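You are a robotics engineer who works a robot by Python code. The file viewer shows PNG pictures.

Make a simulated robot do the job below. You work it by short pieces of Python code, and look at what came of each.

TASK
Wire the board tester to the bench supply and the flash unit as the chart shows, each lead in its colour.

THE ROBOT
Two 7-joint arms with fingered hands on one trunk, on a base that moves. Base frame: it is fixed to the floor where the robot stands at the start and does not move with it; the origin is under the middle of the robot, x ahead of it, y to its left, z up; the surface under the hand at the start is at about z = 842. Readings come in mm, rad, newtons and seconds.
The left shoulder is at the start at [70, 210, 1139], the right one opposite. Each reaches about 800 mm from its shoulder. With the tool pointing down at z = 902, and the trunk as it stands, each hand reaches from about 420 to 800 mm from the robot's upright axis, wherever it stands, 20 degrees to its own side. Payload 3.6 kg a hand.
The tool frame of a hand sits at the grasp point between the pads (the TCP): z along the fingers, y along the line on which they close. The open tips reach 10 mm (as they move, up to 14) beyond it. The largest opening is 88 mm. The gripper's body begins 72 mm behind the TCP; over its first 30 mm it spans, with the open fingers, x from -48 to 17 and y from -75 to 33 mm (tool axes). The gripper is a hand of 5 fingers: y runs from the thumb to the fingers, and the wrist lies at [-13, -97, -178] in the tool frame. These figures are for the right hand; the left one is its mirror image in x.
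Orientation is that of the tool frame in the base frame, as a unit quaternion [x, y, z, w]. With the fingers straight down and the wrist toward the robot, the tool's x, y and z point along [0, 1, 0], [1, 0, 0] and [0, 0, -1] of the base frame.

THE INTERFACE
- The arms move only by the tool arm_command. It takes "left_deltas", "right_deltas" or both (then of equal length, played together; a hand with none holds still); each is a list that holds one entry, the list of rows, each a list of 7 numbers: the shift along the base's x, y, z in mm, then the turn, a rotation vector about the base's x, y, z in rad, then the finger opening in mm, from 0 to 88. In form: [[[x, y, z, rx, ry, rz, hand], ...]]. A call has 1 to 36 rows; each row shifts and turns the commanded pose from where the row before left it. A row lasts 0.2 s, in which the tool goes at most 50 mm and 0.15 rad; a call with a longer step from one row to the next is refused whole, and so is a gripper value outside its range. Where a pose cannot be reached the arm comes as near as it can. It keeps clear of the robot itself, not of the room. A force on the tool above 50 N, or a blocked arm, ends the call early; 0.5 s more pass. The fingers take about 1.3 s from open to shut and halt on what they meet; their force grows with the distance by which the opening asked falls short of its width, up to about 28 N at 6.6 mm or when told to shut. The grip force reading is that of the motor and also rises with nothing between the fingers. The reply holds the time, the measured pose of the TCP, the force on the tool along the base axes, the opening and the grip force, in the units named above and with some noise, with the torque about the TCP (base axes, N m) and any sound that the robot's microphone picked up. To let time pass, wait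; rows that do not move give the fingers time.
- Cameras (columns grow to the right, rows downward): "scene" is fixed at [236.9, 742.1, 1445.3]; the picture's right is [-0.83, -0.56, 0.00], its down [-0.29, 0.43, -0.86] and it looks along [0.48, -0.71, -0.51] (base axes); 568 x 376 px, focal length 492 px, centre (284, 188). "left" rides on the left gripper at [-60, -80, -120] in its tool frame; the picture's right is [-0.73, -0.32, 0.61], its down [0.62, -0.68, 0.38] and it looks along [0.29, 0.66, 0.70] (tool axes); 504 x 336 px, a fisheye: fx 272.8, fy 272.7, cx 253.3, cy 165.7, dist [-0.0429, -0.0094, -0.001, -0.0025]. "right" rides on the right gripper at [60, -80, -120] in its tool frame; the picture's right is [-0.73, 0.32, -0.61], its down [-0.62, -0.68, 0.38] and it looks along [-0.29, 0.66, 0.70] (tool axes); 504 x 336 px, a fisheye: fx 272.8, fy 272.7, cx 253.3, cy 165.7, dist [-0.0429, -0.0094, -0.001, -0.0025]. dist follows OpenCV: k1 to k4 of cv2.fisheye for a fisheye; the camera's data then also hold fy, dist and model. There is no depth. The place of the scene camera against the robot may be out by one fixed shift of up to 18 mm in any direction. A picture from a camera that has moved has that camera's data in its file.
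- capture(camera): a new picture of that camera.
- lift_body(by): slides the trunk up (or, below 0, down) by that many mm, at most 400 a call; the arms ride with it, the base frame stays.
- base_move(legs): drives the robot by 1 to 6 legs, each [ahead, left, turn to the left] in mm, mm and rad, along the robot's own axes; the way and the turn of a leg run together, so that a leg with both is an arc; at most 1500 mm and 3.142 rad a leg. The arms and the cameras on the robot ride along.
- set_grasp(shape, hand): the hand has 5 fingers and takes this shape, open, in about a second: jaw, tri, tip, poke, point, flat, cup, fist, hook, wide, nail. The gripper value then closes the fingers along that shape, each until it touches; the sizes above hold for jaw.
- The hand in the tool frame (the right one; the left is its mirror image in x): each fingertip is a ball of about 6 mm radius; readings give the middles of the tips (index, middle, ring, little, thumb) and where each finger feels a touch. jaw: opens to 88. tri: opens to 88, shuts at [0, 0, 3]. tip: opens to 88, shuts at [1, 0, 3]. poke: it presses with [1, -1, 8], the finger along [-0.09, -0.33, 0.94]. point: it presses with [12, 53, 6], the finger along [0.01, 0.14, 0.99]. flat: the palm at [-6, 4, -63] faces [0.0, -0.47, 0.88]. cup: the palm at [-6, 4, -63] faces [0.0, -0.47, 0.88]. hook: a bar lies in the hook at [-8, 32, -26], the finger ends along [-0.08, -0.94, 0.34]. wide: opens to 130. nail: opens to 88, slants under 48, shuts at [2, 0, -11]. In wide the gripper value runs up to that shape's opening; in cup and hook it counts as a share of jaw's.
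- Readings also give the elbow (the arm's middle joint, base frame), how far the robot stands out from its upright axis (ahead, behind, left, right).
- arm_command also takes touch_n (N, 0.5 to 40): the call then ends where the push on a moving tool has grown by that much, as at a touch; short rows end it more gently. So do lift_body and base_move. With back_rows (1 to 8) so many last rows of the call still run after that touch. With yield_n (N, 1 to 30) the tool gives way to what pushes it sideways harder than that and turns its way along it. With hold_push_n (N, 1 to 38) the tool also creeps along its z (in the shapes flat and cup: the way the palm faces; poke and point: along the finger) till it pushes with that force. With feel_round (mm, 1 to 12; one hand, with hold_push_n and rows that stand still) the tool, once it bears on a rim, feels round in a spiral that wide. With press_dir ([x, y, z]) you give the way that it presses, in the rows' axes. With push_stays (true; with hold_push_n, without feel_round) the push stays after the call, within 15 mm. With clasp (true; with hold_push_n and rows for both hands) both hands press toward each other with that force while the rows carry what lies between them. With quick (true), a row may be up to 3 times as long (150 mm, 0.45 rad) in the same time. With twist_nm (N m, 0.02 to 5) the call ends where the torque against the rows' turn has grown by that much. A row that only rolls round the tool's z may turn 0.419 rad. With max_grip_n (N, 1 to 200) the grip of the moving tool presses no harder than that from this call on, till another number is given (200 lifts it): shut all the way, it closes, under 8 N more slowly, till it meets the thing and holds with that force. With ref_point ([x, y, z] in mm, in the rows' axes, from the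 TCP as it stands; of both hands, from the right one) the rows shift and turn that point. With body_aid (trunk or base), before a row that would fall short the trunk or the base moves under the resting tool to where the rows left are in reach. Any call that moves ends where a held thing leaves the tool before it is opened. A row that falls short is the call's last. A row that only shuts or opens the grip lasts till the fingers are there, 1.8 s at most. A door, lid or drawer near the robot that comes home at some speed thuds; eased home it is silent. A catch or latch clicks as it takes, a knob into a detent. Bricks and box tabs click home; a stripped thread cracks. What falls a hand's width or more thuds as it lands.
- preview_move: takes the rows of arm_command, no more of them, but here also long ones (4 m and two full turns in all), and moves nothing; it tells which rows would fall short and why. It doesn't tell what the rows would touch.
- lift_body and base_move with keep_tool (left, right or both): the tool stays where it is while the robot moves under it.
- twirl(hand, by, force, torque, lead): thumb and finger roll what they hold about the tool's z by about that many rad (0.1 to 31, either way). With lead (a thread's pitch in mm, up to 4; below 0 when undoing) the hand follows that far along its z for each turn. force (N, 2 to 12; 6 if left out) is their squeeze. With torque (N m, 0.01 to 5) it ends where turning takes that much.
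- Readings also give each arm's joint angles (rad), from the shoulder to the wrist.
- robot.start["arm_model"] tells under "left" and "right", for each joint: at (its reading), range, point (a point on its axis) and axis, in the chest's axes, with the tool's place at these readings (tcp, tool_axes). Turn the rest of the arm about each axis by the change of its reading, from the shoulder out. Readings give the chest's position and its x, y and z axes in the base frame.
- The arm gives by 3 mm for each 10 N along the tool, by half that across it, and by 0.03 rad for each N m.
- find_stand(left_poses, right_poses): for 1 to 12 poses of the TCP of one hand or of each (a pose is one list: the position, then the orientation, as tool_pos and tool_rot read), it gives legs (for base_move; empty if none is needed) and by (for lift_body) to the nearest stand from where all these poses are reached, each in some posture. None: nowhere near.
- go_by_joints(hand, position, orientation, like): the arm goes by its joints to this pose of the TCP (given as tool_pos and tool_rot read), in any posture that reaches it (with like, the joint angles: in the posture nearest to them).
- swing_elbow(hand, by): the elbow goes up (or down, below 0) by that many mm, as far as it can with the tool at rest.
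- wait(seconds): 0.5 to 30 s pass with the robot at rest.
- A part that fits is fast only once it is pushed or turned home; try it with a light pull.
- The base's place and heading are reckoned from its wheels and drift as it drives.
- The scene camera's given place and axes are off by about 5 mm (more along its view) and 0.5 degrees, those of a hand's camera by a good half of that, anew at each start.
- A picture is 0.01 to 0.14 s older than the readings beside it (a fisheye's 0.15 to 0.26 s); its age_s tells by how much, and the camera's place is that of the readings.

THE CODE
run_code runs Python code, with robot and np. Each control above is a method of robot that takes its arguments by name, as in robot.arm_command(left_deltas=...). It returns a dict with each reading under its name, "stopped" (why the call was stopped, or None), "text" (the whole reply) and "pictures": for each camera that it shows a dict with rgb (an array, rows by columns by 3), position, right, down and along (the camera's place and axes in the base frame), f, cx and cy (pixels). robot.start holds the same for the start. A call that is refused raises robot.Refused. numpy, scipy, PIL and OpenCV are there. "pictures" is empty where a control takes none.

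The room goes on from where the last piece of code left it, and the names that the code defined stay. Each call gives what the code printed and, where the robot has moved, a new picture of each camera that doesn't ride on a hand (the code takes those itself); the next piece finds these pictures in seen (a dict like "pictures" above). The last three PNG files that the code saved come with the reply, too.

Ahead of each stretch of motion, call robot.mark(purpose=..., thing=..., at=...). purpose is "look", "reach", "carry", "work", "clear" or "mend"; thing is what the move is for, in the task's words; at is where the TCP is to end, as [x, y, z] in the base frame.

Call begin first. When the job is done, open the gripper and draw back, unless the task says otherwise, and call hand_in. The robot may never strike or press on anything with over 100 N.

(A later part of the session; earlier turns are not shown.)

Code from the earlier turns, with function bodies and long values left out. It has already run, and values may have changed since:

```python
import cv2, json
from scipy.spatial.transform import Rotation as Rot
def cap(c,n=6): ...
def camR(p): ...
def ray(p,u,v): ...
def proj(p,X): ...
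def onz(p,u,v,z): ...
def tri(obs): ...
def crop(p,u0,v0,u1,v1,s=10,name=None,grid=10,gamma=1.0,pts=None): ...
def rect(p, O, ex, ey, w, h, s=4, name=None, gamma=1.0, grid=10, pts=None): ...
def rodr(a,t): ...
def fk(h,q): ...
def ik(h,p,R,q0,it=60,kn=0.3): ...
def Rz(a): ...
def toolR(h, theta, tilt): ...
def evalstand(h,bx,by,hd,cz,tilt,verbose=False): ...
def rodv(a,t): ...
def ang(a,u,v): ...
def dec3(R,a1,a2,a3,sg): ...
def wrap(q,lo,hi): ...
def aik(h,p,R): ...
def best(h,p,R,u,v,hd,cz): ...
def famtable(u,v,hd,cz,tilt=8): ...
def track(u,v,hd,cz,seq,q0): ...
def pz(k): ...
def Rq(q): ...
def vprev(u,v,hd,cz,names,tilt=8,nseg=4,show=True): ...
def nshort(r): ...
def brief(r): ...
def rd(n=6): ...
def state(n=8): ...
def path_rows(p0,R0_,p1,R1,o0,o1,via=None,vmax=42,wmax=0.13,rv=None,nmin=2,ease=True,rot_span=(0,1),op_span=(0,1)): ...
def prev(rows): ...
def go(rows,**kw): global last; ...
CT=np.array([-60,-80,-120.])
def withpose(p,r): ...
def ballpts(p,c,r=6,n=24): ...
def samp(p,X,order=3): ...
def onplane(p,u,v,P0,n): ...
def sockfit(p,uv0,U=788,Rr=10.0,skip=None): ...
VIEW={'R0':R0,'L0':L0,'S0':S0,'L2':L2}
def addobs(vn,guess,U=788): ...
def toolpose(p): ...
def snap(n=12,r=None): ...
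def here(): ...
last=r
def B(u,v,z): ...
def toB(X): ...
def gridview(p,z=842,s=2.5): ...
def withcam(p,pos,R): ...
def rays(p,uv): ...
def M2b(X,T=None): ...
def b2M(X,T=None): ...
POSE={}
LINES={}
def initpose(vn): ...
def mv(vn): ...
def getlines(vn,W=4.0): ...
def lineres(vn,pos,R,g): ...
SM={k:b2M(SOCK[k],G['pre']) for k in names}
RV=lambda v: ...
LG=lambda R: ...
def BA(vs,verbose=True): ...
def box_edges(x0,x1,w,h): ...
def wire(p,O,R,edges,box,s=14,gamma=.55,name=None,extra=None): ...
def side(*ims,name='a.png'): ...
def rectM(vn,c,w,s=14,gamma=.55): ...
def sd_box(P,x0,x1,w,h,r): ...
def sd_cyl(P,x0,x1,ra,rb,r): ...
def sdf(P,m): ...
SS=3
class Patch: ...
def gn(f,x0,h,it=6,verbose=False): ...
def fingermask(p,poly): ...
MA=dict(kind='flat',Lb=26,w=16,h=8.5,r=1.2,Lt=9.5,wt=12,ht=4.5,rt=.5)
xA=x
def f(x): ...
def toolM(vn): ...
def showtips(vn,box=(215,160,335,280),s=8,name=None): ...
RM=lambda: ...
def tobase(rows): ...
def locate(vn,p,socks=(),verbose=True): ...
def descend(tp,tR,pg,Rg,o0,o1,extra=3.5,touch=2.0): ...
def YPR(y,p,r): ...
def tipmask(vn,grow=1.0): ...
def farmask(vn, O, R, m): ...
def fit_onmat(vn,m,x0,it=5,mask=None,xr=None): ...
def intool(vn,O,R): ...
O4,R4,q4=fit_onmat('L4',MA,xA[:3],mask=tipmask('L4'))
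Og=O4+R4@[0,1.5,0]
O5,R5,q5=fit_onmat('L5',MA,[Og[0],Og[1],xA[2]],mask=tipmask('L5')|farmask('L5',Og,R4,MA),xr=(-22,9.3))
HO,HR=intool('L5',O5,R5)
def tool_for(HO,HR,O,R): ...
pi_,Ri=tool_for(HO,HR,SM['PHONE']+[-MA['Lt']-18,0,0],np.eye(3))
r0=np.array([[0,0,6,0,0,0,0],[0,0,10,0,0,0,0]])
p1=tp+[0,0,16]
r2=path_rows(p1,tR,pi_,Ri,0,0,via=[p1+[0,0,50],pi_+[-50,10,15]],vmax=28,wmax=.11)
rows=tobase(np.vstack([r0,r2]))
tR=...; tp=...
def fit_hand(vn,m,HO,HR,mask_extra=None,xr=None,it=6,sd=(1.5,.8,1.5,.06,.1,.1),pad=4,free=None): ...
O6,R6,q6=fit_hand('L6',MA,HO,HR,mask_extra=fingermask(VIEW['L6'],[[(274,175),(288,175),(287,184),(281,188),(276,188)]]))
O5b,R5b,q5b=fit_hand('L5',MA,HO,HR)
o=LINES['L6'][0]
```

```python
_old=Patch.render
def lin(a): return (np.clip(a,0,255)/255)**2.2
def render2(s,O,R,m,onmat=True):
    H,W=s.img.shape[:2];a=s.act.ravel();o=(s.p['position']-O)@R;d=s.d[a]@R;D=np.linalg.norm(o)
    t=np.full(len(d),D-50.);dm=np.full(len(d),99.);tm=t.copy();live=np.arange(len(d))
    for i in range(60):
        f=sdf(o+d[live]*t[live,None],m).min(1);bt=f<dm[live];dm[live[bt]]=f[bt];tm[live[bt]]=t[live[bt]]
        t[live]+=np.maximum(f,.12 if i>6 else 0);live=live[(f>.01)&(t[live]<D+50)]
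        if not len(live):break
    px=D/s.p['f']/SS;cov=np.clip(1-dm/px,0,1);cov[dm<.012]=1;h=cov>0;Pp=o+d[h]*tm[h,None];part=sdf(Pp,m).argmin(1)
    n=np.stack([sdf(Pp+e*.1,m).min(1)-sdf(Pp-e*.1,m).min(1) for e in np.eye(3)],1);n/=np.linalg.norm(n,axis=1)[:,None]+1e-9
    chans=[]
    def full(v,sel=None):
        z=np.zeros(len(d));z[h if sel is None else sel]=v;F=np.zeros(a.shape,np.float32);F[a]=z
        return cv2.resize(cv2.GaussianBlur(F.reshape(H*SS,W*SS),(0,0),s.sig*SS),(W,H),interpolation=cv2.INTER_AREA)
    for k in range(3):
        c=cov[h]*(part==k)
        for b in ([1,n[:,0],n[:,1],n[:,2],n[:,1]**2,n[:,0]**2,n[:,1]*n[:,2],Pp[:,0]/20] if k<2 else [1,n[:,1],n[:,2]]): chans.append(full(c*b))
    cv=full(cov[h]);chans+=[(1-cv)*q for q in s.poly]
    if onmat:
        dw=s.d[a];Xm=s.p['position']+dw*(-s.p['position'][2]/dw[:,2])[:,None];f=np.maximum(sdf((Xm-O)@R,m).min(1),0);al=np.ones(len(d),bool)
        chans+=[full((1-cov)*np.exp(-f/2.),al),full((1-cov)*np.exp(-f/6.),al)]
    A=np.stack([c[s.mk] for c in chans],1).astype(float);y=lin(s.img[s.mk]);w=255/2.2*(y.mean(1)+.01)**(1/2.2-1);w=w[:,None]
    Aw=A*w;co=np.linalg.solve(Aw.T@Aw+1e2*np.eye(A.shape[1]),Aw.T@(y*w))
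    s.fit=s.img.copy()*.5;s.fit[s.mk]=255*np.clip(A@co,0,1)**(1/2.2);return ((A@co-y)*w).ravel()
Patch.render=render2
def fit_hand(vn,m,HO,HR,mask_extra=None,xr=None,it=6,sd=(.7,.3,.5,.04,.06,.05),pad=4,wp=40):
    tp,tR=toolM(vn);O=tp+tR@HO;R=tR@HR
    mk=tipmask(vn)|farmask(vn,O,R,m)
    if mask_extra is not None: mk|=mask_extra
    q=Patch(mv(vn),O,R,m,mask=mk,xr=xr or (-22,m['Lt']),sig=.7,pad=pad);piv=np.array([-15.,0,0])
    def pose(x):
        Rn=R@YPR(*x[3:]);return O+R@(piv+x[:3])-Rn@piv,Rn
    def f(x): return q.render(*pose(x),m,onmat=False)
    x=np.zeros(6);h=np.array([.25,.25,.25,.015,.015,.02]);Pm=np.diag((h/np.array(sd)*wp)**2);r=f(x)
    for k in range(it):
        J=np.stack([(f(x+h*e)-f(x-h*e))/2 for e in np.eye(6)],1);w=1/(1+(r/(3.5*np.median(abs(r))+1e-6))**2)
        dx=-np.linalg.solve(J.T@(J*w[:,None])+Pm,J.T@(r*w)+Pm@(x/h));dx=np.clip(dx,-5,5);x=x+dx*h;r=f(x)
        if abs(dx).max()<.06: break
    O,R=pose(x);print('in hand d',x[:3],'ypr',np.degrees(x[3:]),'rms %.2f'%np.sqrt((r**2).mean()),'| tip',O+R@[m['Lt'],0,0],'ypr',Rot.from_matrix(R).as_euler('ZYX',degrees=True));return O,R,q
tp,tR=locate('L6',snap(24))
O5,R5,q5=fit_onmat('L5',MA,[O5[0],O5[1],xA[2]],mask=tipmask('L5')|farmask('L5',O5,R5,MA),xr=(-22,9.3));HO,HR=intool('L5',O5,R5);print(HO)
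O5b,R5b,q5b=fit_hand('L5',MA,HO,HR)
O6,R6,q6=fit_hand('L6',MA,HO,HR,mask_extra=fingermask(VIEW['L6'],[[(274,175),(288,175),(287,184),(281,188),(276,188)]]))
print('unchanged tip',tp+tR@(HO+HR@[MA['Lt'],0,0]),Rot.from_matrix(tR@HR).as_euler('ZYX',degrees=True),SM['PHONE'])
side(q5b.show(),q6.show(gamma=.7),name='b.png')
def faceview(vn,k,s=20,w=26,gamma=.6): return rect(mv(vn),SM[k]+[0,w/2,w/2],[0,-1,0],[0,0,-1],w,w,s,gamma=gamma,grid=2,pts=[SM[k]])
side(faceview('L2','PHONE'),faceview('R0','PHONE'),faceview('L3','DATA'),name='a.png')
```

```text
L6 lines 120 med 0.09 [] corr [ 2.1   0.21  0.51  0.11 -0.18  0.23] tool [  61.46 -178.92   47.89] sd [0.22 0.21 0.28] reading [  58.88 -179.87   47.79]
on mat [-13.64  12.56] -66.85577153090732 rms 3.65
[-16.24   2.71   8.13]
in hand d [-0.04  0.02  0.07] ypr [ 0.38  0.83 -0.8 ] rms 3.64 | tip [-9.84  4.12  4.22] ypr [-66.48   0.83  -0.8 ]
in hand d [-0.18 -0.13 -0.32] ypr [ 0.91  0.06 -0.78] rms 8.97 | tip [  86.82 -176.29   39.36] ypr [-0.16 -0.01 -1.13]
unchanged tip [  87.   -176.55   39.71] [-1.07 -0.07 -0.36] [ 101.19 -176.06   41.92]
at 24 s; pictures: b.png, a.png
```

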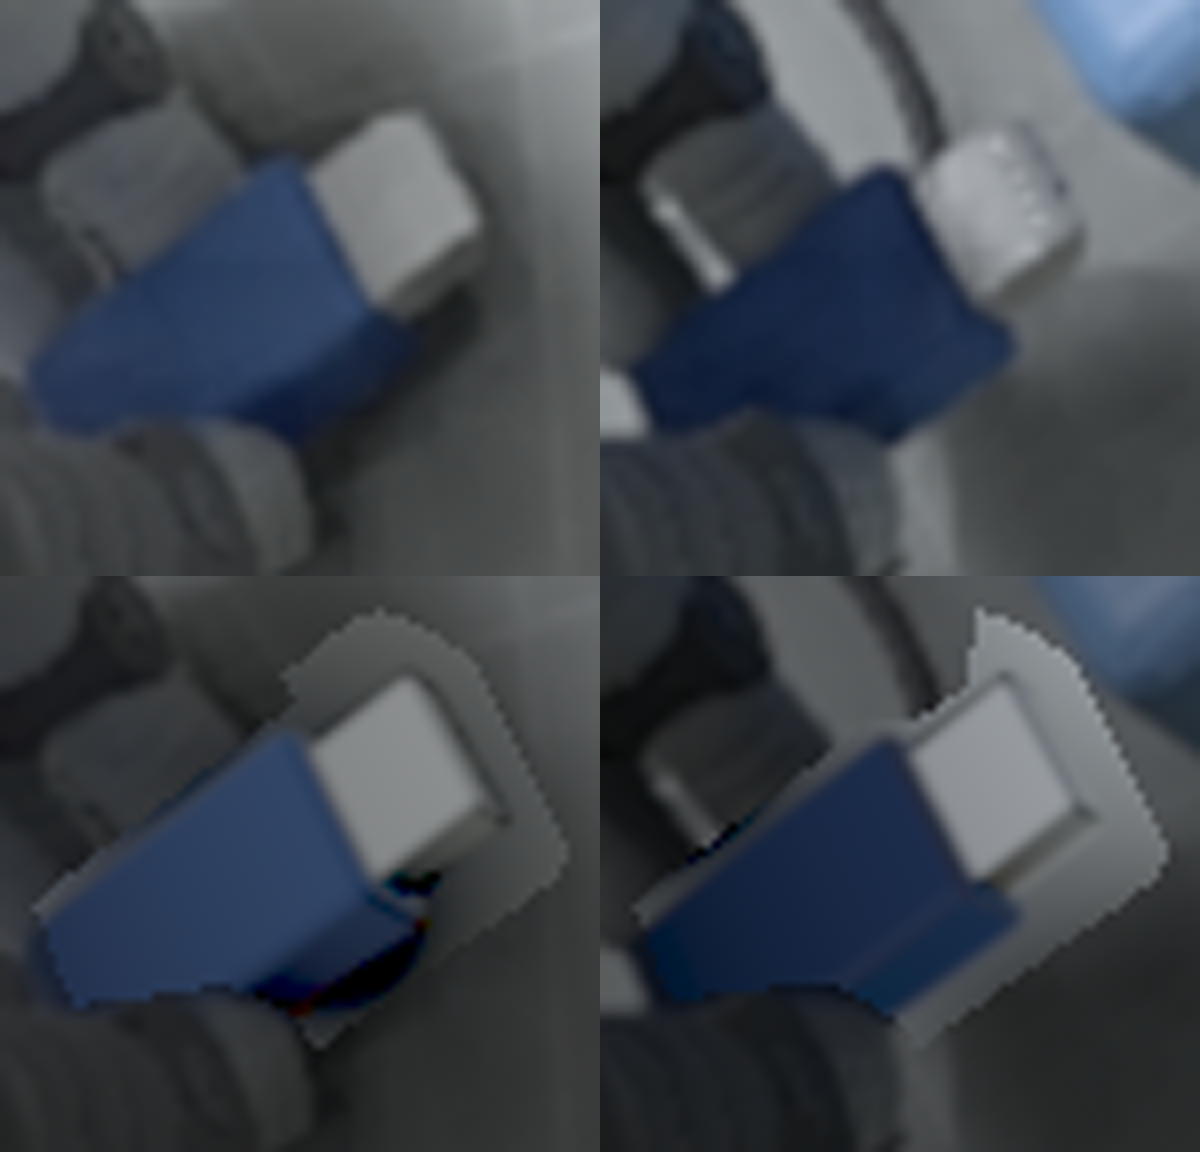

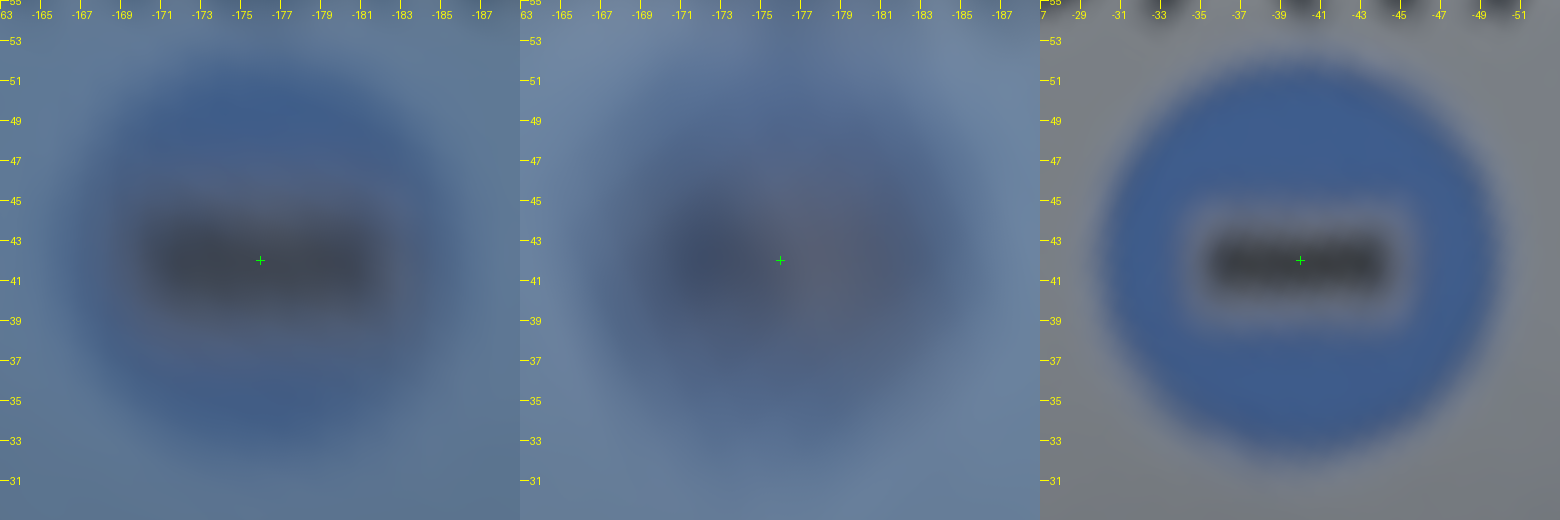

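```python
def feed(tipM,Rp,tp,k,depth,touch=5,dz=0,dy=0,o=0,step=1.0,**kw):
    S=SM[k]+[0,dy,dz];dr=LG(Rp.T);gap=S[0]-tipM[0]
    a=max(gap-4,0);d=np.r_[a,S[1:]-tipM[1:]]-(RV(dr)@(tipM-tp)-(tipM-tp))
    lat=np.array([.45,.4,.15,0]);fw=np.array([.15,.3,.33,.22])
    rows=[[d[0]*f,d[1]*l,d[2]*l,*(dr*l),o] for f,l in zip(fw,lat)]
    n=int(np.ceil((gap-a+depth)/step));rows+=[[step,0,0,0,0,0,o]]*n
    rows=tobase(rows);print('corr',d,np.degrees(dr),len(rows))
    if prev(rows): return go(rows,touch_n=touch,**kw)
def fM(r): return np.array(r.get('left_mean force',r['left_ft_force']))@RM()
HO,HR=intool('L6',O6,R6);HO=HO+[0,0,-.15]
robot.mark(purpose='work',thing='big plug of the blue lead into PHONE',at=M2b(tp+[24,0,2.4]).tolist())
feed(np.array([86.9,-176.35,39.5]),YPR(np.radians(-.5),0,np.radians(-.5)),tp,'PHONE',11);print(fM(last),last['left_fingertips'])
tp,tR=locate('L7',snap(16));print('tip',tp+tR@(HO+HR@[MA['Lt'],0,0]));crop(VIEW['L7'],200,140,340,280,7,'a.png',gamma=.6)
```

```text
corr [10.32 -0.    2.4 ] [ 0.5 -0.   0.5] 19
preview: every row is in reach
{'time_s': 27.6, 'stopped': "stopped in row 17 (left hand): the force on the tool changed by as much as was asked; the commanded pose now lies on the row's line, as far along as the tool got", 'tool_pos': [801.5, -22.2, 888.5], 'tool_rot': [-0.136, 0.991, 0.002, -0.007], 'ft_force': [-2.4, 0.6, -0.8], 'wrist_torque': [0.0, 0.03, 0.0], 'opening': 11.7, 'grip_force': 15.5, 'joint angles': [1.335, 0.853, -2.19, 1.154, 1.47, -1.375, 2.761], 'robot x, y, heading': [194.8, -233.0, -0.503], 'chest position': [197.8, -234.5, 1339.2]}
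  > left_touch: [[-7.4, 9.4, 3.0], [7.8, 9.2, 2.9], -, -, [1.1, -7.7, 2.6]]
  > left joints allow a turn about the tool's z of: [4.014, -0.524]
  > stopped in row 17 (left hand): the force on the tool changed by as much as was asked; the commanded pose now lies on the row's line, as far along as the tool got
[-2.15  1.22 -0.8 ] [[-6.6, 12.4, 3.3], [6.7, 11.4, 3.7], [21.2, -4.0, -55.1], [30.4, -5.5, -58.8], [0.7, -12.0, 2.0]]
L7 lines 112 med 0.08 [] corr [ 2.49  0.55  0.3  -0.14 -0.01 -0.16] tool [  79.58 -178.35   51.  ] sd [0.31 0.16 0.38] reading [  77.76 -177.67   48.29]
tip [ 104.87 -175.44   42.53]
at 28 s; pictures: scene, a.png
```

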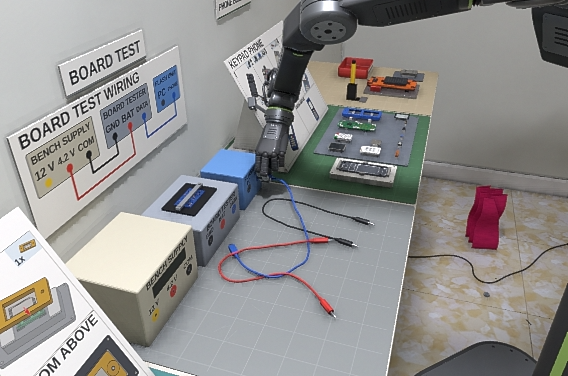

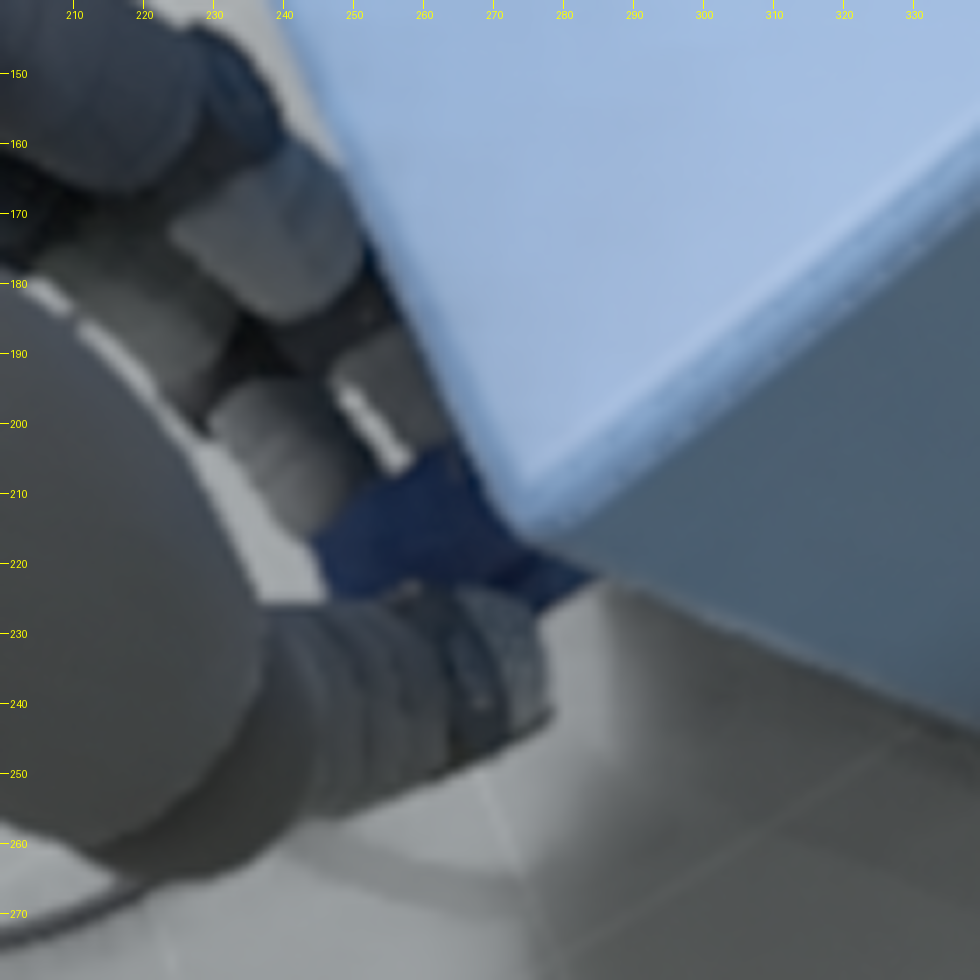

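```python
go(tobase([[.8,0,0,0,0,0,0]]*14),touch_n=13,max_grip_n=24);print(fM(last),last['left_fingertips'])
tp,tR=locate('L8',snap(16));print('tip',tp+tR@(HO+HR@[MA['Lt'],0,0]));crop(VIEW['L8'],200,140,340,280,7,'a.png',gamma=.6)
S1=cap('scene',12);crop(S1,235,150,305,210,14,'b.png',gamma=.7)
```

```text
{'time_s': 31.2, 'stopped': "stopped in row 14 (left hand): the force on the tool changed by as much as was asked; the commanded pose now lies on the row's line, as far along as the tool got", 'tool_pos': [805.8, -20.5, 889.4], 'tool_rot': [-0.141, 0.99, 0.007, -0.006], 'ft_force': [-7.6, 1.2, -1.0], 'wrist_torque': [0.05, -0.05, 0.14], 'opening': 10.4, 'grip_force': 23.2, 'joint angles': [1.321, 0.836, -2.18, 1.105, 1.477, -1.384, 2.742], 'robot x, y, heading': [194.9, -232.9, -0.503], 'chest position': [196.8, -233.7, 1339.1]}
  > left_touch: [[-9.5, 8.0, 2.7], [4.5, 10.7, 3.0], -, -, [1.0, -6.5, 2.2]]
  > left joints allow a turn about the tool's z of: [4.014, -0.524]
  > heard: snap
  > stopped in row 14 (left hand): the force on the tool changed by as much as was asked; the commanded pose now lies on the row's line, as far along as the tool got
[-7.   3.2 -1. ] [[-9.8, 10.9, 2.6], [3.4, 12.8, 2.7], [21.2, -4.0, -55.1], [30.4, -5.5, -58.8], [2.0, -11.5, 1.9]]
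L8 lines 109 med 0.09 [] corr [ 1.74  0.31  0.22  0.35 -0.07  0.15] tool [  84.59 -176.8    49.76] sd [0.34 0.17 0.42] reading [  82.36 -177.18   49.19]
tip [ 109.86 -173.53   41.37]
at 31 s; pictures: scene, a.png, b.png
```

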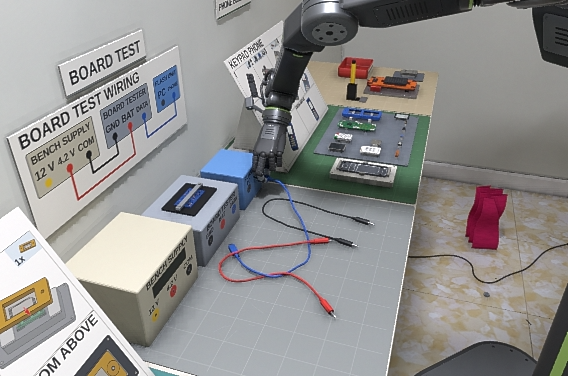

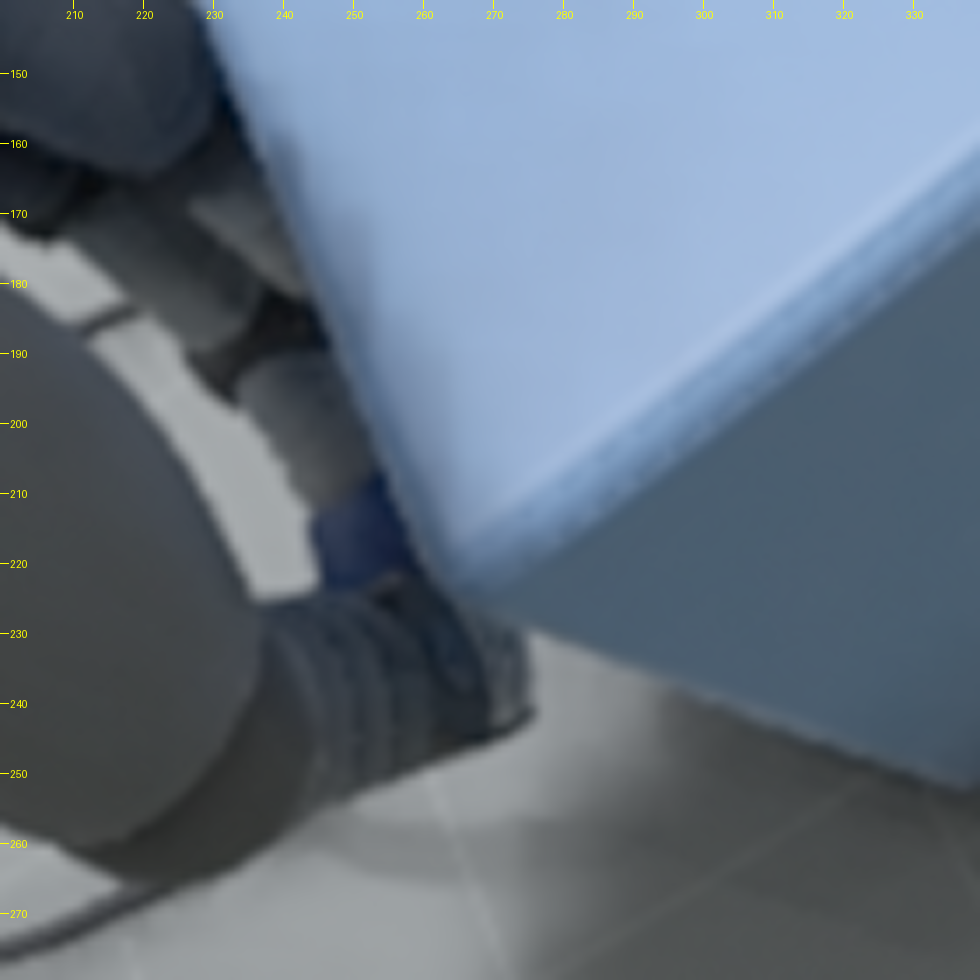

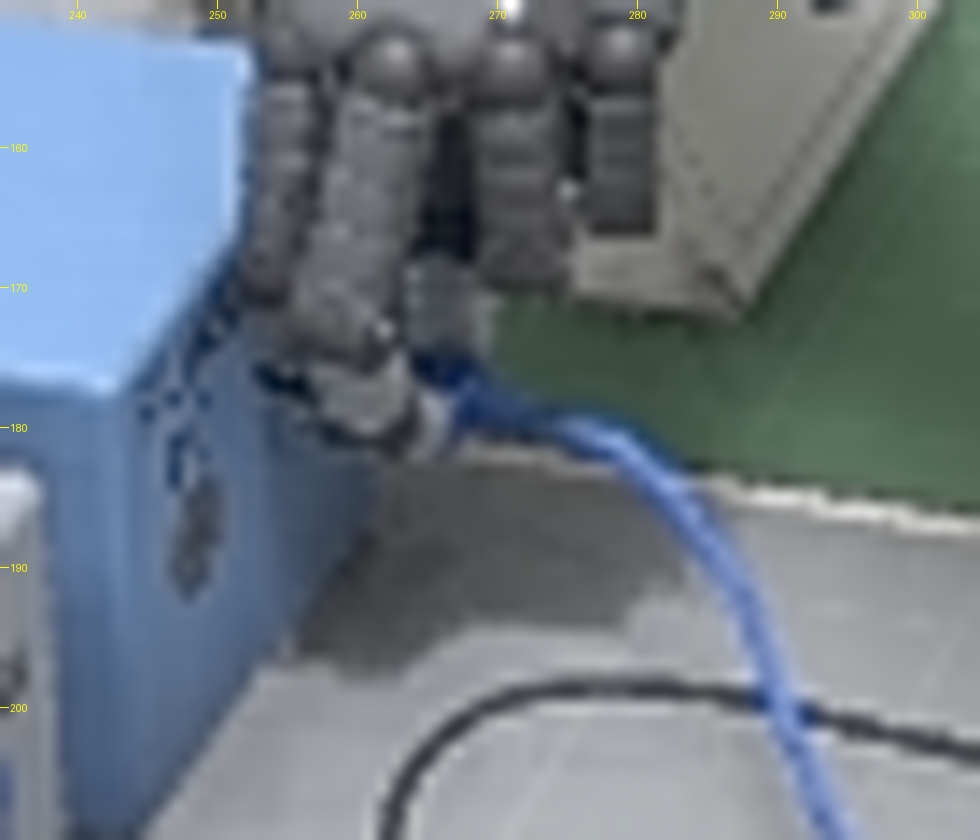

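```python
pA=np.array(last['left_tool_pos'])
go(tobase([[-.45,0,0,0,0,0,0]]*8+[[0,0,0,0,0,0,0]]*2),touch_n=9.5);print(fM(last),last['left_fingertips'],(np.array(last['left_tool_pos'])-pA)@RM())
tp,tR=locate('L9',snap(16));print('tip',tp+tR@(HO+HR@[MA['Lt'],0,0]));crop(VIEW['L9'],200,140,340,280,7,'a.png',gamma=.6)
```

```text
{'time_s': 33.6, 'stopped': None, 'tool_pos': [805.0, -21.9, 889.4], 'tool_rot': [-0.136, 0.991, 0.004, -0.003], 'ft_force': [-1.8, -0.1, -0.3], 'wrist_torque': [0.0, 0.01, -0.01], 'opening': 9.3, 'grip_force': 23.8, 'joint angles': [1.326, 0.846, -2.18, 1.129, 1.466, -1.379, 2.751], 'robot x, y, heading': [194.7, -232.9, -0.503], 'chest position': [197.0, -233.9, 1337.9]}
  > left_mean force: [-2.71, -0.31, -0.74]
  > left_touch: [[-9.3, 8.3, 4.6], [5.0, 7.4, 1.9], -, -, [-1.5, -8.9, 1.7]]
  > right_mean force: [0.42, -0.34, 0.23]
  > left joints allow a turn about the tool's z of: [4.014, -0.524]
[-2.69  0.43 -0.74] [[-8.9, 10.9, 3.6], [5.7, 10.6, 1.6], [21.2, -4.0, -55.1], [30.4, -5.5, -58.8], [-1.4, -11.9, 1.6]] [-1.15 -1.13  0.  ]
L9 lines 104 med 0.07 [] corr [ 2.43 -0.4   0.33 -0.07 -0.08 -0.16] tool [  83.02 -178.1    50.52] sd [0.36 0.18 0.45] reading [  81.22 -178.32   49.19]
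tip [ 108.33 -175.13   42.14]
at 34 s; pictures: scene, a.png
```

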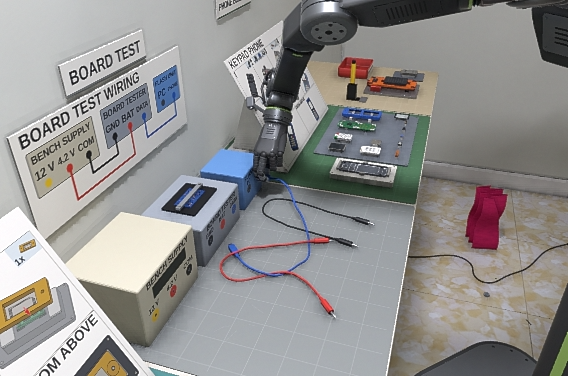

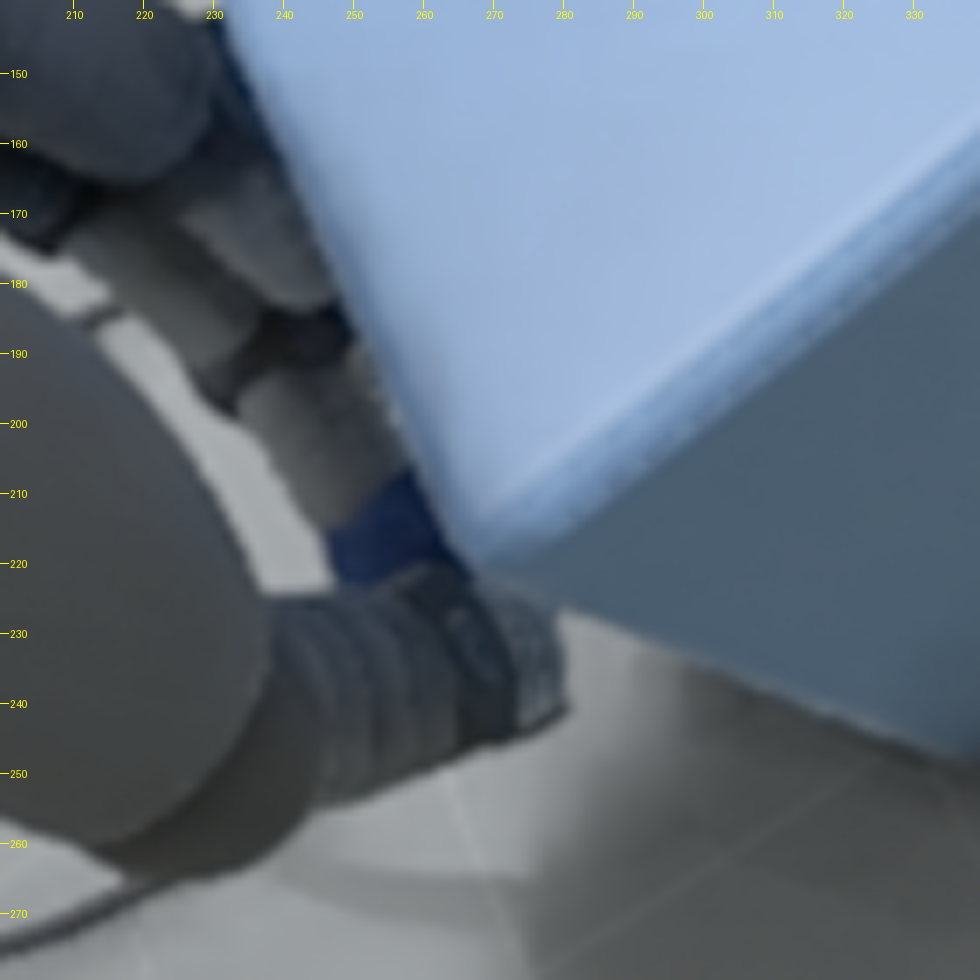

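```python
go(tobase([[-.6,0,0,0,0,0,0]]*7+[[0,0,0,0,0,0,0]]*2),touch_n=5);print(fM(last),last['left_fingertips'],(np.array(last['left_tool_pos'])-pA)@RM())
tp,tR=locate('L10',snap(16));print('tip',tp+tR@(HO+HR@[MA['Lt'],0,0]))
ims=[]
for vn in ('L7','L8','L9','L10'): ims.append(rect(mv(vn),[105,-156,46.4],[0,-1,0],[-1,0,0],40,45,10,gamma=.5,grid=5))
side(*ims)
```

```text
{'time_s': 35.9, 'stopped': "stopped in row 9 (left hand): the force on the tool changed by as much as was asked; the commanded pose now lies on the row's line, as far along as the tool got", 'tool_pos': [802.8, -22.6, 891.1], 'tool_rot': [-0.136, 0.991, 0.004, -0.003], 'ft_force': [1.5, 0.9, -1.0], 'wrist_torque': [0.07, 0.02, 0.0], 'opening': 6.0, 'grip_force': 24.1, 'joint angles': [1.33, 0.853, -2.18, 1.15, 1.459, -1.382, 2.765], 'robot x, y, heading': [194.7, -233.0, -0.503], 'chest position': [198.4, -233.1, 1339.5]}
  > left_mean force: [4.14, 2.05, -0.21]
  > left_touch: [[-12.0, 9.5, 4.1], [11.9, 5.9, 4.5], -, -, [-1.7, -7.6, 2.0]]
  > right_mean force: [0.3, 0.45, 0.08]
  > left joints allow a turn about the tool's z of: [4.014, -0.524]
  > stopped in row 9 (left hand): the force on the tool changed by as much as was asked; the commanded pose now lies on the row's line, as far along as the tool got
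[ 4.54  0.86 -0.21] [[-12.9, 11.9, 4.5], [11.4, 8.0, 1.5], [21.2, -4.0, -55.1], [30.4, -5.5, -58.8], [-1.6, -9.6, 1.6]] [-3.45 -1.22  1.7 ]
L10 lines 114 med 0.09 [] corr [ 2.99  0.98  0.79  0.04  0.02 -0.14] tool [  81.24 -178.05   50.48] sd [0.32 0.17 0.39] reading [  78.91 -178.4    50.89]
tip [ 106.57 -175.09   42.15]
at 36 s; pictures: scene, a.png
```

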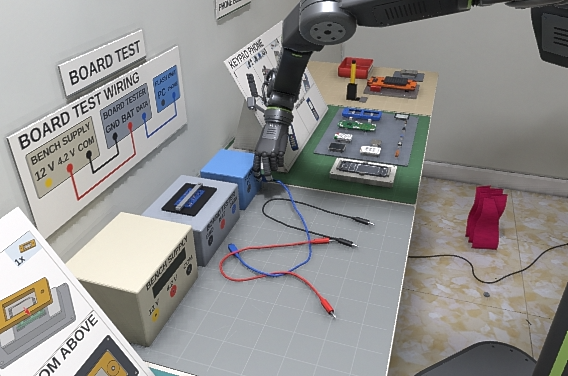

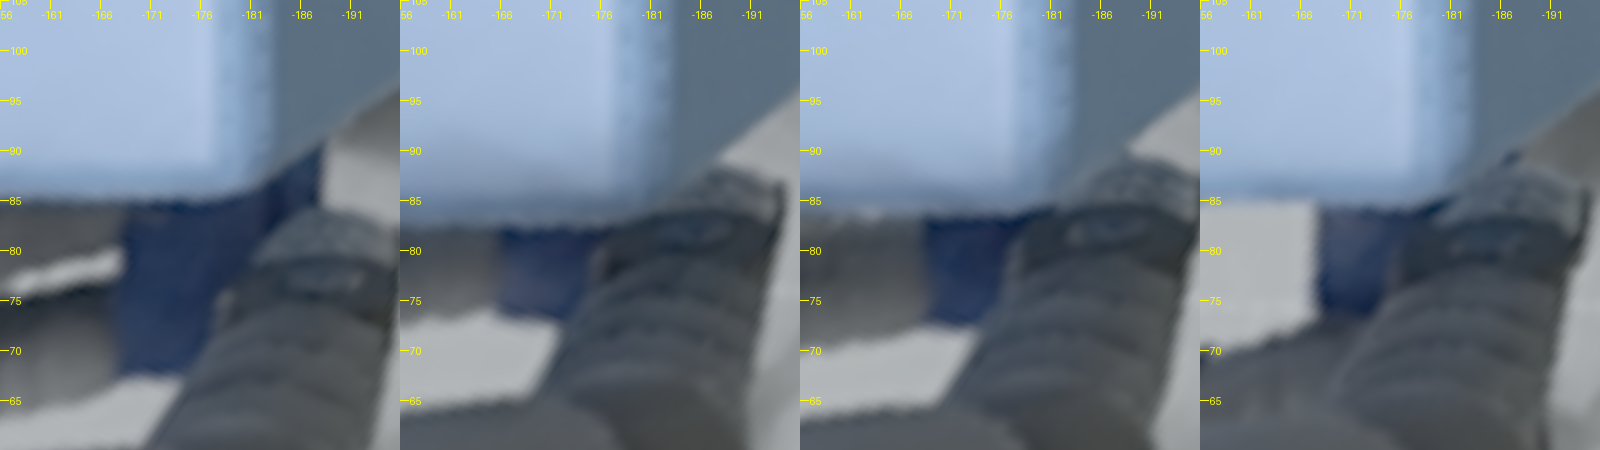

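```python
def sceneview(n=12):
    p=cap('scene',n);return withcam(p,*POSE['S0'])
def top(p,z=4,box=(130,260,430,330),s=3.2,gamma=.9,name=None,pts=None,grid=20): return rect(p,[box[0],box[1],z],[0,-1,0],[-1,0,0],box[2],box[3],s,name,gamma=gamma,grid=grid,pts=pts)
Sv=sceneview();top(Sv,name='a.png',box=(130,260,480,380));crop(Sv,205,225,290,295,12,'b.png',gamma=.8)
crop(VIEW['L10'],160,40,260,130,10,'c.png',gamma=.7)
```

```text
at 36 s; pictures: a.png, b.png, c.png
```

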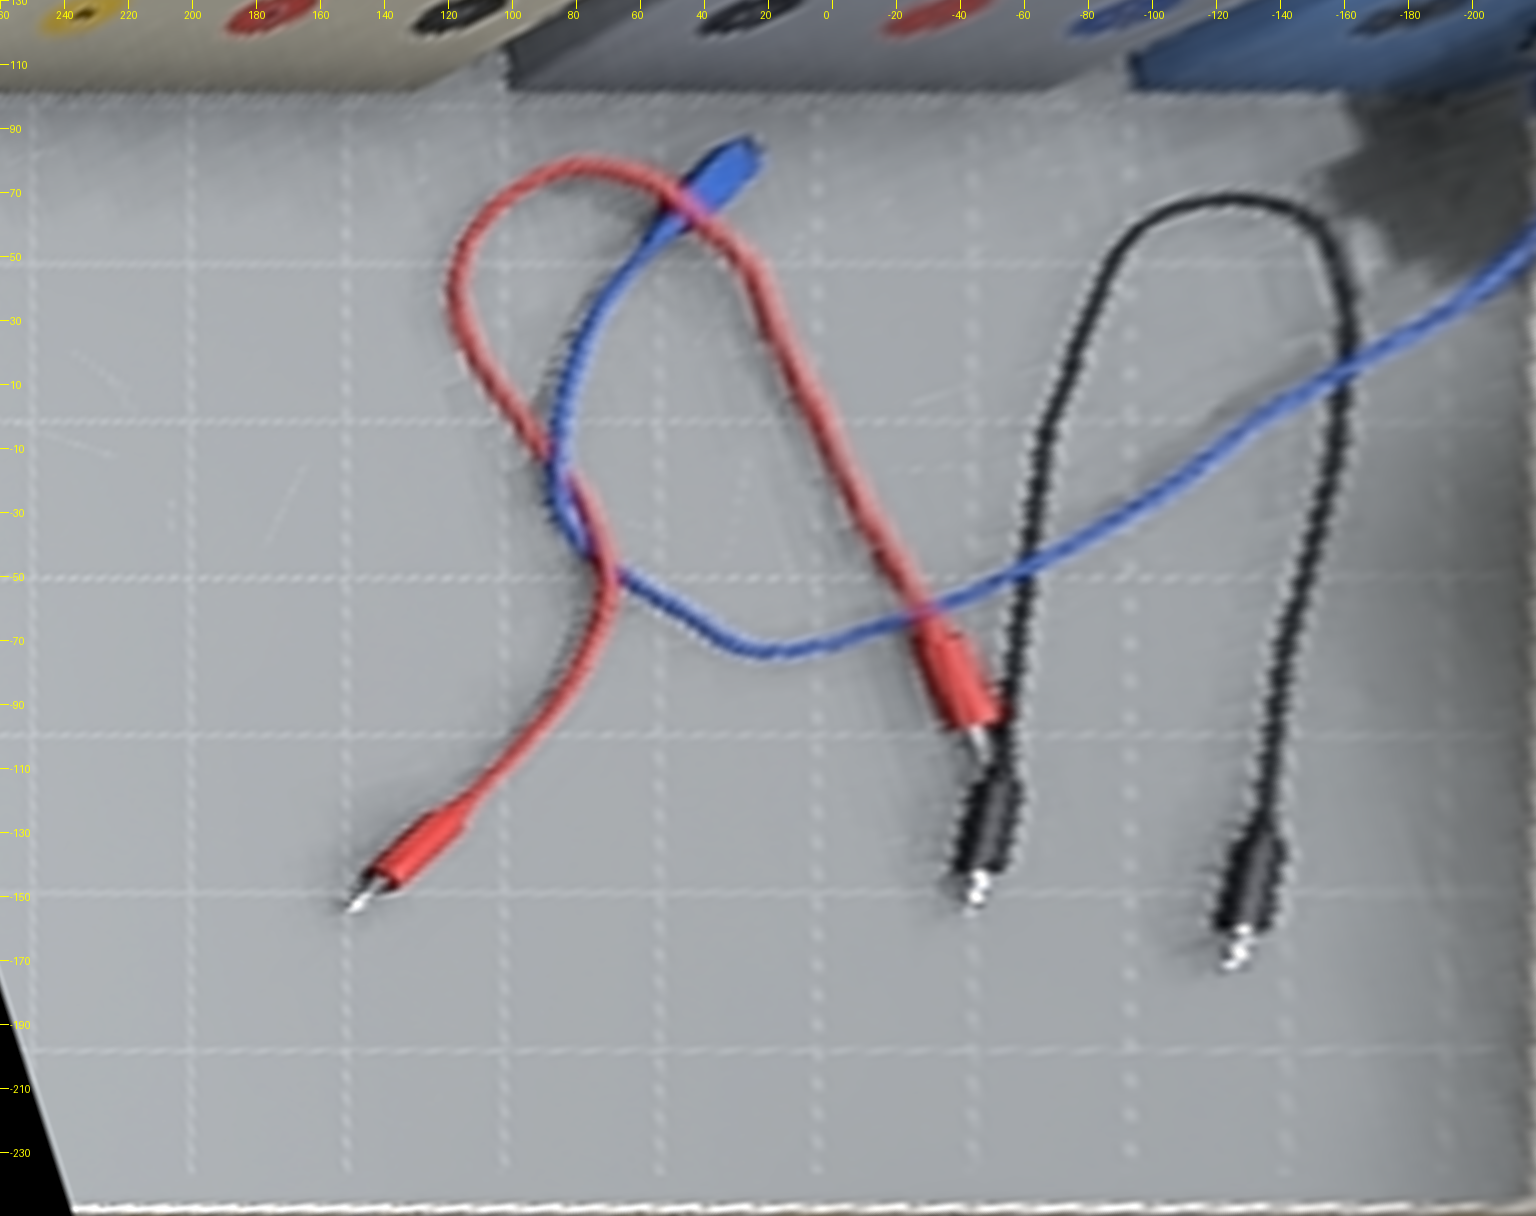

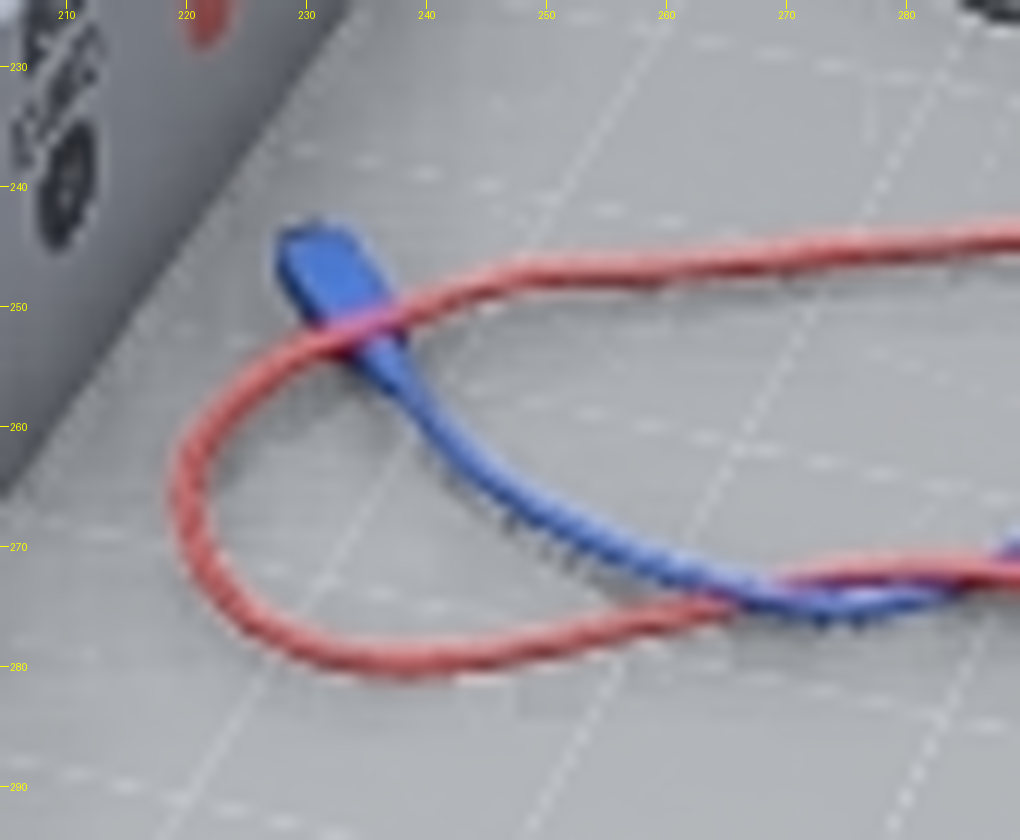

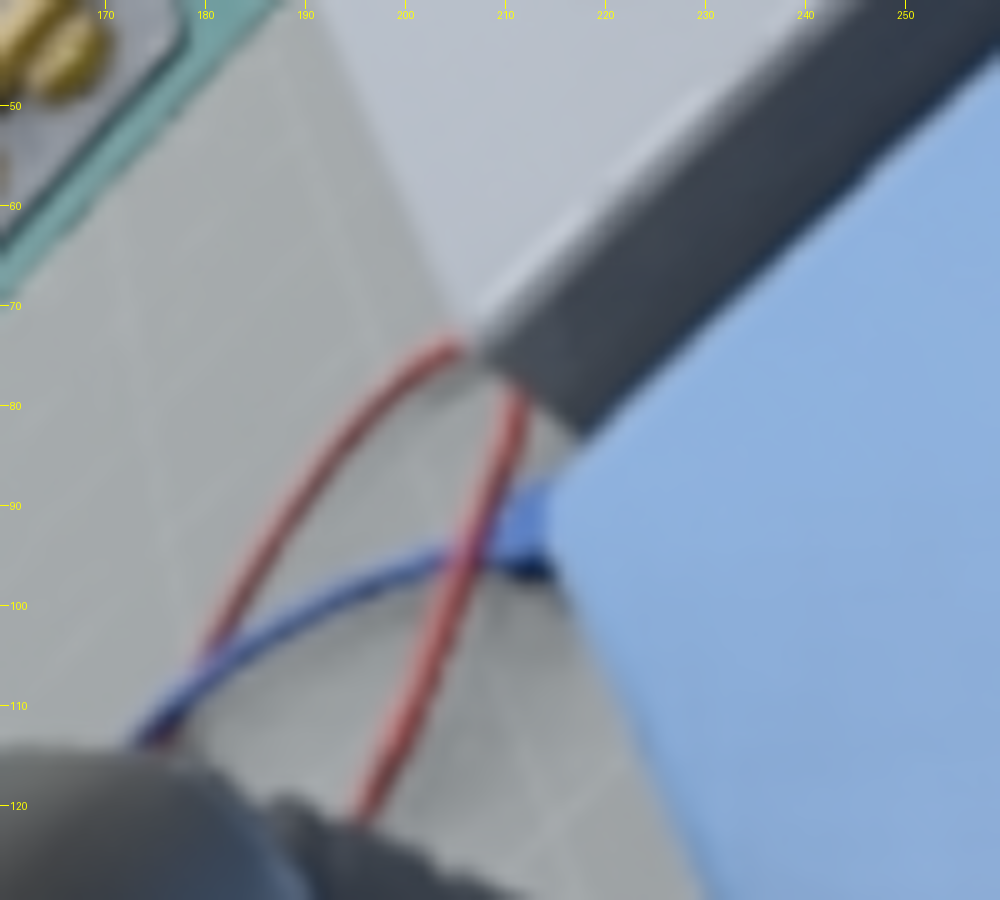

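```python
def chestpose():
    c=np.array([196.3,-233.2,1338.6]);return c,Rz(-0.503)
def sols(pM,RMt):
    c,Rb=chestpose();Q,mg,E=aik('left',Rb.T@(M2b(pM)-c),Rb.T@RM()@RMt)
    if Q is None: return None,mg,None
    return Q,mg,b2M(E@Rb.T+c)
def listsol(pM,RMt,step=2,th=.08):
    Q,mg,E=sols(pM,RMt)
    if Q is None: print('out of reach',mg);return
    for i in np.where(mg>th)[0][::step]: print('%.2f'%mg[i],Q[i],E[i].round())
print('pick B');listsol(np.array([-132,124,10.]),toolR('left',140,0))
print('4.2');listsol(SM['4.2']+[-18,0,5],toolR('left',0,0),3,.2)
```

```text
pick B
0.08 [-0.98  0.97  0.39  1.15  1.99 -1.33 -2.53] [-274.  155.  385.]
0.11 [-1.04  1.05  0.29  1.15  2.15 -1.24 -2.58] [-257.  155.  402.]
0.08 [-0.98  0.97  0.39  1.15 -1.15  1.33  0.61] [-274.  155.  385.]
0.11 [-1.04  1.05  0.29  1.15 -0.99  1.24  0.56] [-257.  155.  402.]
0.13 [-1.02  1.42 -0.33  1.15 -0.26  1.02  0.22] [-180.  123.  446.]
0.41 [-0.53  1.49 -0.96  1.15 -0.05  1.    0.1 ] [-161.  108.  450.]
0.24 [ 0.69  1.49 -2.32  1.15  0.16  1.01 -0.01] [-144.   91.  450.]
4.2
0.39 [ 0.95  0.66  2.17  0.89 -1.86 -0.66  0.96] [-97. -89. 354.]
0.56 [ 0.83  0.61  2.01  0.89 -1.61 -0.77  0.93] [-110.  -91.  331.]
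0.53 [ 0.71  0.57  1.84  0.89 -1.38 -0.89  0.94] [-126.  -86.  310.]
0.42 [ 0.58  0.55  1.67  0.89 -1.17 -1.    0.98] [-143.  -76.  292.]
0.31 [ 0.45  0.55  1.5   0.89 -0.97 -1.1   1.05] [-159.  -60.  279.]
0.23 [ 0.32  0.57  1.33  0.89 -0.76 -1.19  1.13] [-175.  -40.  271.]
0.25 [-0.34  1.18 -0.05  0.89  0.81 -1.17  1.95] [-178.   95.  377.]
0.34 [-0.28  1.28 -0.35  0.89  1.01 -1.08  2.03] [-163.   92.  399.]
0.44 [-0.02  1.38 -0.84  0.89  1.22 -0.97  2.09] [-147.   84.  418.]
0.55 [ 0.58  1.41 -1.67  0.89  1.43 -0.86  2.13] [-130.   69.  433.]
0.22 [ 1.06  0.73  2.34  0.89 -2.17 -0.56  1.04] [-87. -81. 377.]
0.39 [ 0.95  0.66  2.17  0.89  1.28  0.66 -2.18] [-97. -89. 354.]
0.56 [ 0.83  0.61  2.01  0.89  1.53  0.77 -2.21] [-110.  -91.  331.]
0.53 [ 0.71  0.57  1.84  0.89  1.76  0.89 -2.2 ] [-126.  -86.  310.]
0.42 [ 0.58  0.55  1.67  0.89  1.97  1.   -2.16] [-143.  -76.  292.]
0.31 [ 0.45  0.55  1.5   0.89  2.18  1.1  -2.1 ] [-159.  -60.  279.]
0.23 [ 0.32  0.57  1.33  0.89  2.38  1.19 -2.01] [-175.  -40.  271.]
0.25 [-0.34  1.18 -0.05  0.89 -2.33  1.17 -1.19] [-178.   95.  377.]
0.34 [-0.28  1.28 -0.35  0.89 -2.13  1.08 -1.11] [-163.   92.  399.]
0.44 [-0.02  1.38 -0.84  0.89 -1.92  0.97 -1.05] [-147.   84.  418.]
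0.55 [ 0.58  1.41 -1.67  0.89 -1.71  0.86 -1.01] [-130.   69.  433.]
0.22 [ 1.06  0.73  2.34  0.89  0.97  0.56 -2.1 ] [-87. -81. 377.]
at 36 s; pictures: none, as the robot has not moved
```

```python
def fkM(q):
    c,Rb=chestpose();p,R,pts,axs=fk('left',q);return b2M(Rb@p+c),RM().T@Rb@R,b2M(pts@Rb.T+c)
def nearest(pM,RMt,q0,th=.12):
    Q,mg,E=sols(pM,RMt);d=np.where(mg>th,np.linalg.norm(Q-q0,axis=1),99);return Q[d.argmin()]
def jointpath(q0,q1):
    for s in np.linspace(0,1,9):
        p,R,pts=fkM(q0+(q1-q0)*s);print('%.2f'%s,p.round(),'z-axis',R[:,2],'cam',(p+R@CT).round(),'wrist',pts[5].round())
qa=nearest(np.array([20,-140,150.]),toolR('left',0,0),np.array(last['left_joint angles']));qb=nearest(np.array([-132,124,110.]),toolR('left',140,0),np.array([-0.53,1.49,-0.96,1.15,-0.05,1.0,0.1]),.3)
print(qa,qb);jointpath(qa,qb)
robot.mark(purpose='clear',thing='big plug of the blue lead',at=M2b([20,-140,150]).tolist())
go(tobase([[1.5,0,0,0,0,0,28]]));print(last['left_fingertips'],fM(last))
```

```text
[ 1.6  -0.28  2.18  1.74 -2.3  -0.69  1.43] [-0.5   1.86 -1.23  1.47  0.28  1.03 -0.11]
0.00 [  20. -140.  150.] z-axis [ 0.  0. -1.] cam [  80. -220.  270.] wrist [   7. -237.  328.]
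0.12 [119.  66. 259.] z-axis [ 0.38  0.34 -0.86] cam [137. -52. 359.] wrist [ 50. -86. 375.]
0.25 [167. 169. 479.] z-axis [ 0.64  0.67 -0.39] cam [149.  15. 493.] wrist [ 60.  -3. 466.]
0.38 [199.  70. 674.] z-axis [0.8  0.56 0.19] cam [153. -45. 579.] wrist [ 69. -17. 544.]
0.50 [ 223. -155.  680.] z-axis [0.91 0.04 0.41] cam [ 155. -157.  540.] wrist [ 87. -92. 544.]
0.62 [ 199. -316.  479.] z-axis [ 0.87 -0.48  0.09] cam [ 129. -210.  387.] wrist [  92. -146.  447.]
0.75 [ 102. -287.  220.] z-axis [ 0.62 -0.62 -0.48] cam [  58. -137.  219.] wrist [  62. -109.  309.]
0.88 [ -31. -100.   76.] z-axis [ 0.27 -0.38 -0.89] cam [-43.  38. 149.] wrist [  0.  27. 232.]
1.00 [-132.  124.  110.] z-axis [-0.  0. -1.] cam [-127.  224.  230.] wrist [-60. 190. 288.]
{'time_s': 36.9, 'stopped': None, 'tool_pos': [805.1, -22.5, 887.8], 'tool_rot': [-0.136, 0.991, 0.003, -0.004], 'ft_force': [0.0, 0.3, 0.3], 'wrist_torque': [0.0, -0.04, 0.02], 'opening': 31.2, 'grip_force': 0.0, 'joint angles': [1.326, 0.848, -2.176, 1.136, 1.463, -1.381, 2.756], 'robot x, y, heading': [194.7, -233.0, -0.503], 'chest position': [198.2, -233.3, 1339.5]}
  > left joints allow a turn about the tool's z of: [4.014, -0.524]
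[[-7.5, 20.7, 2.9], [7.2, 24.4, 3.6], [20.6, -5.9, -45.8], [30.6, -5.8, -54.2], [0.1, -22.4, 2.1]] [0.08 0.29 0.3 ]
at 37 s; pictures: scene
```

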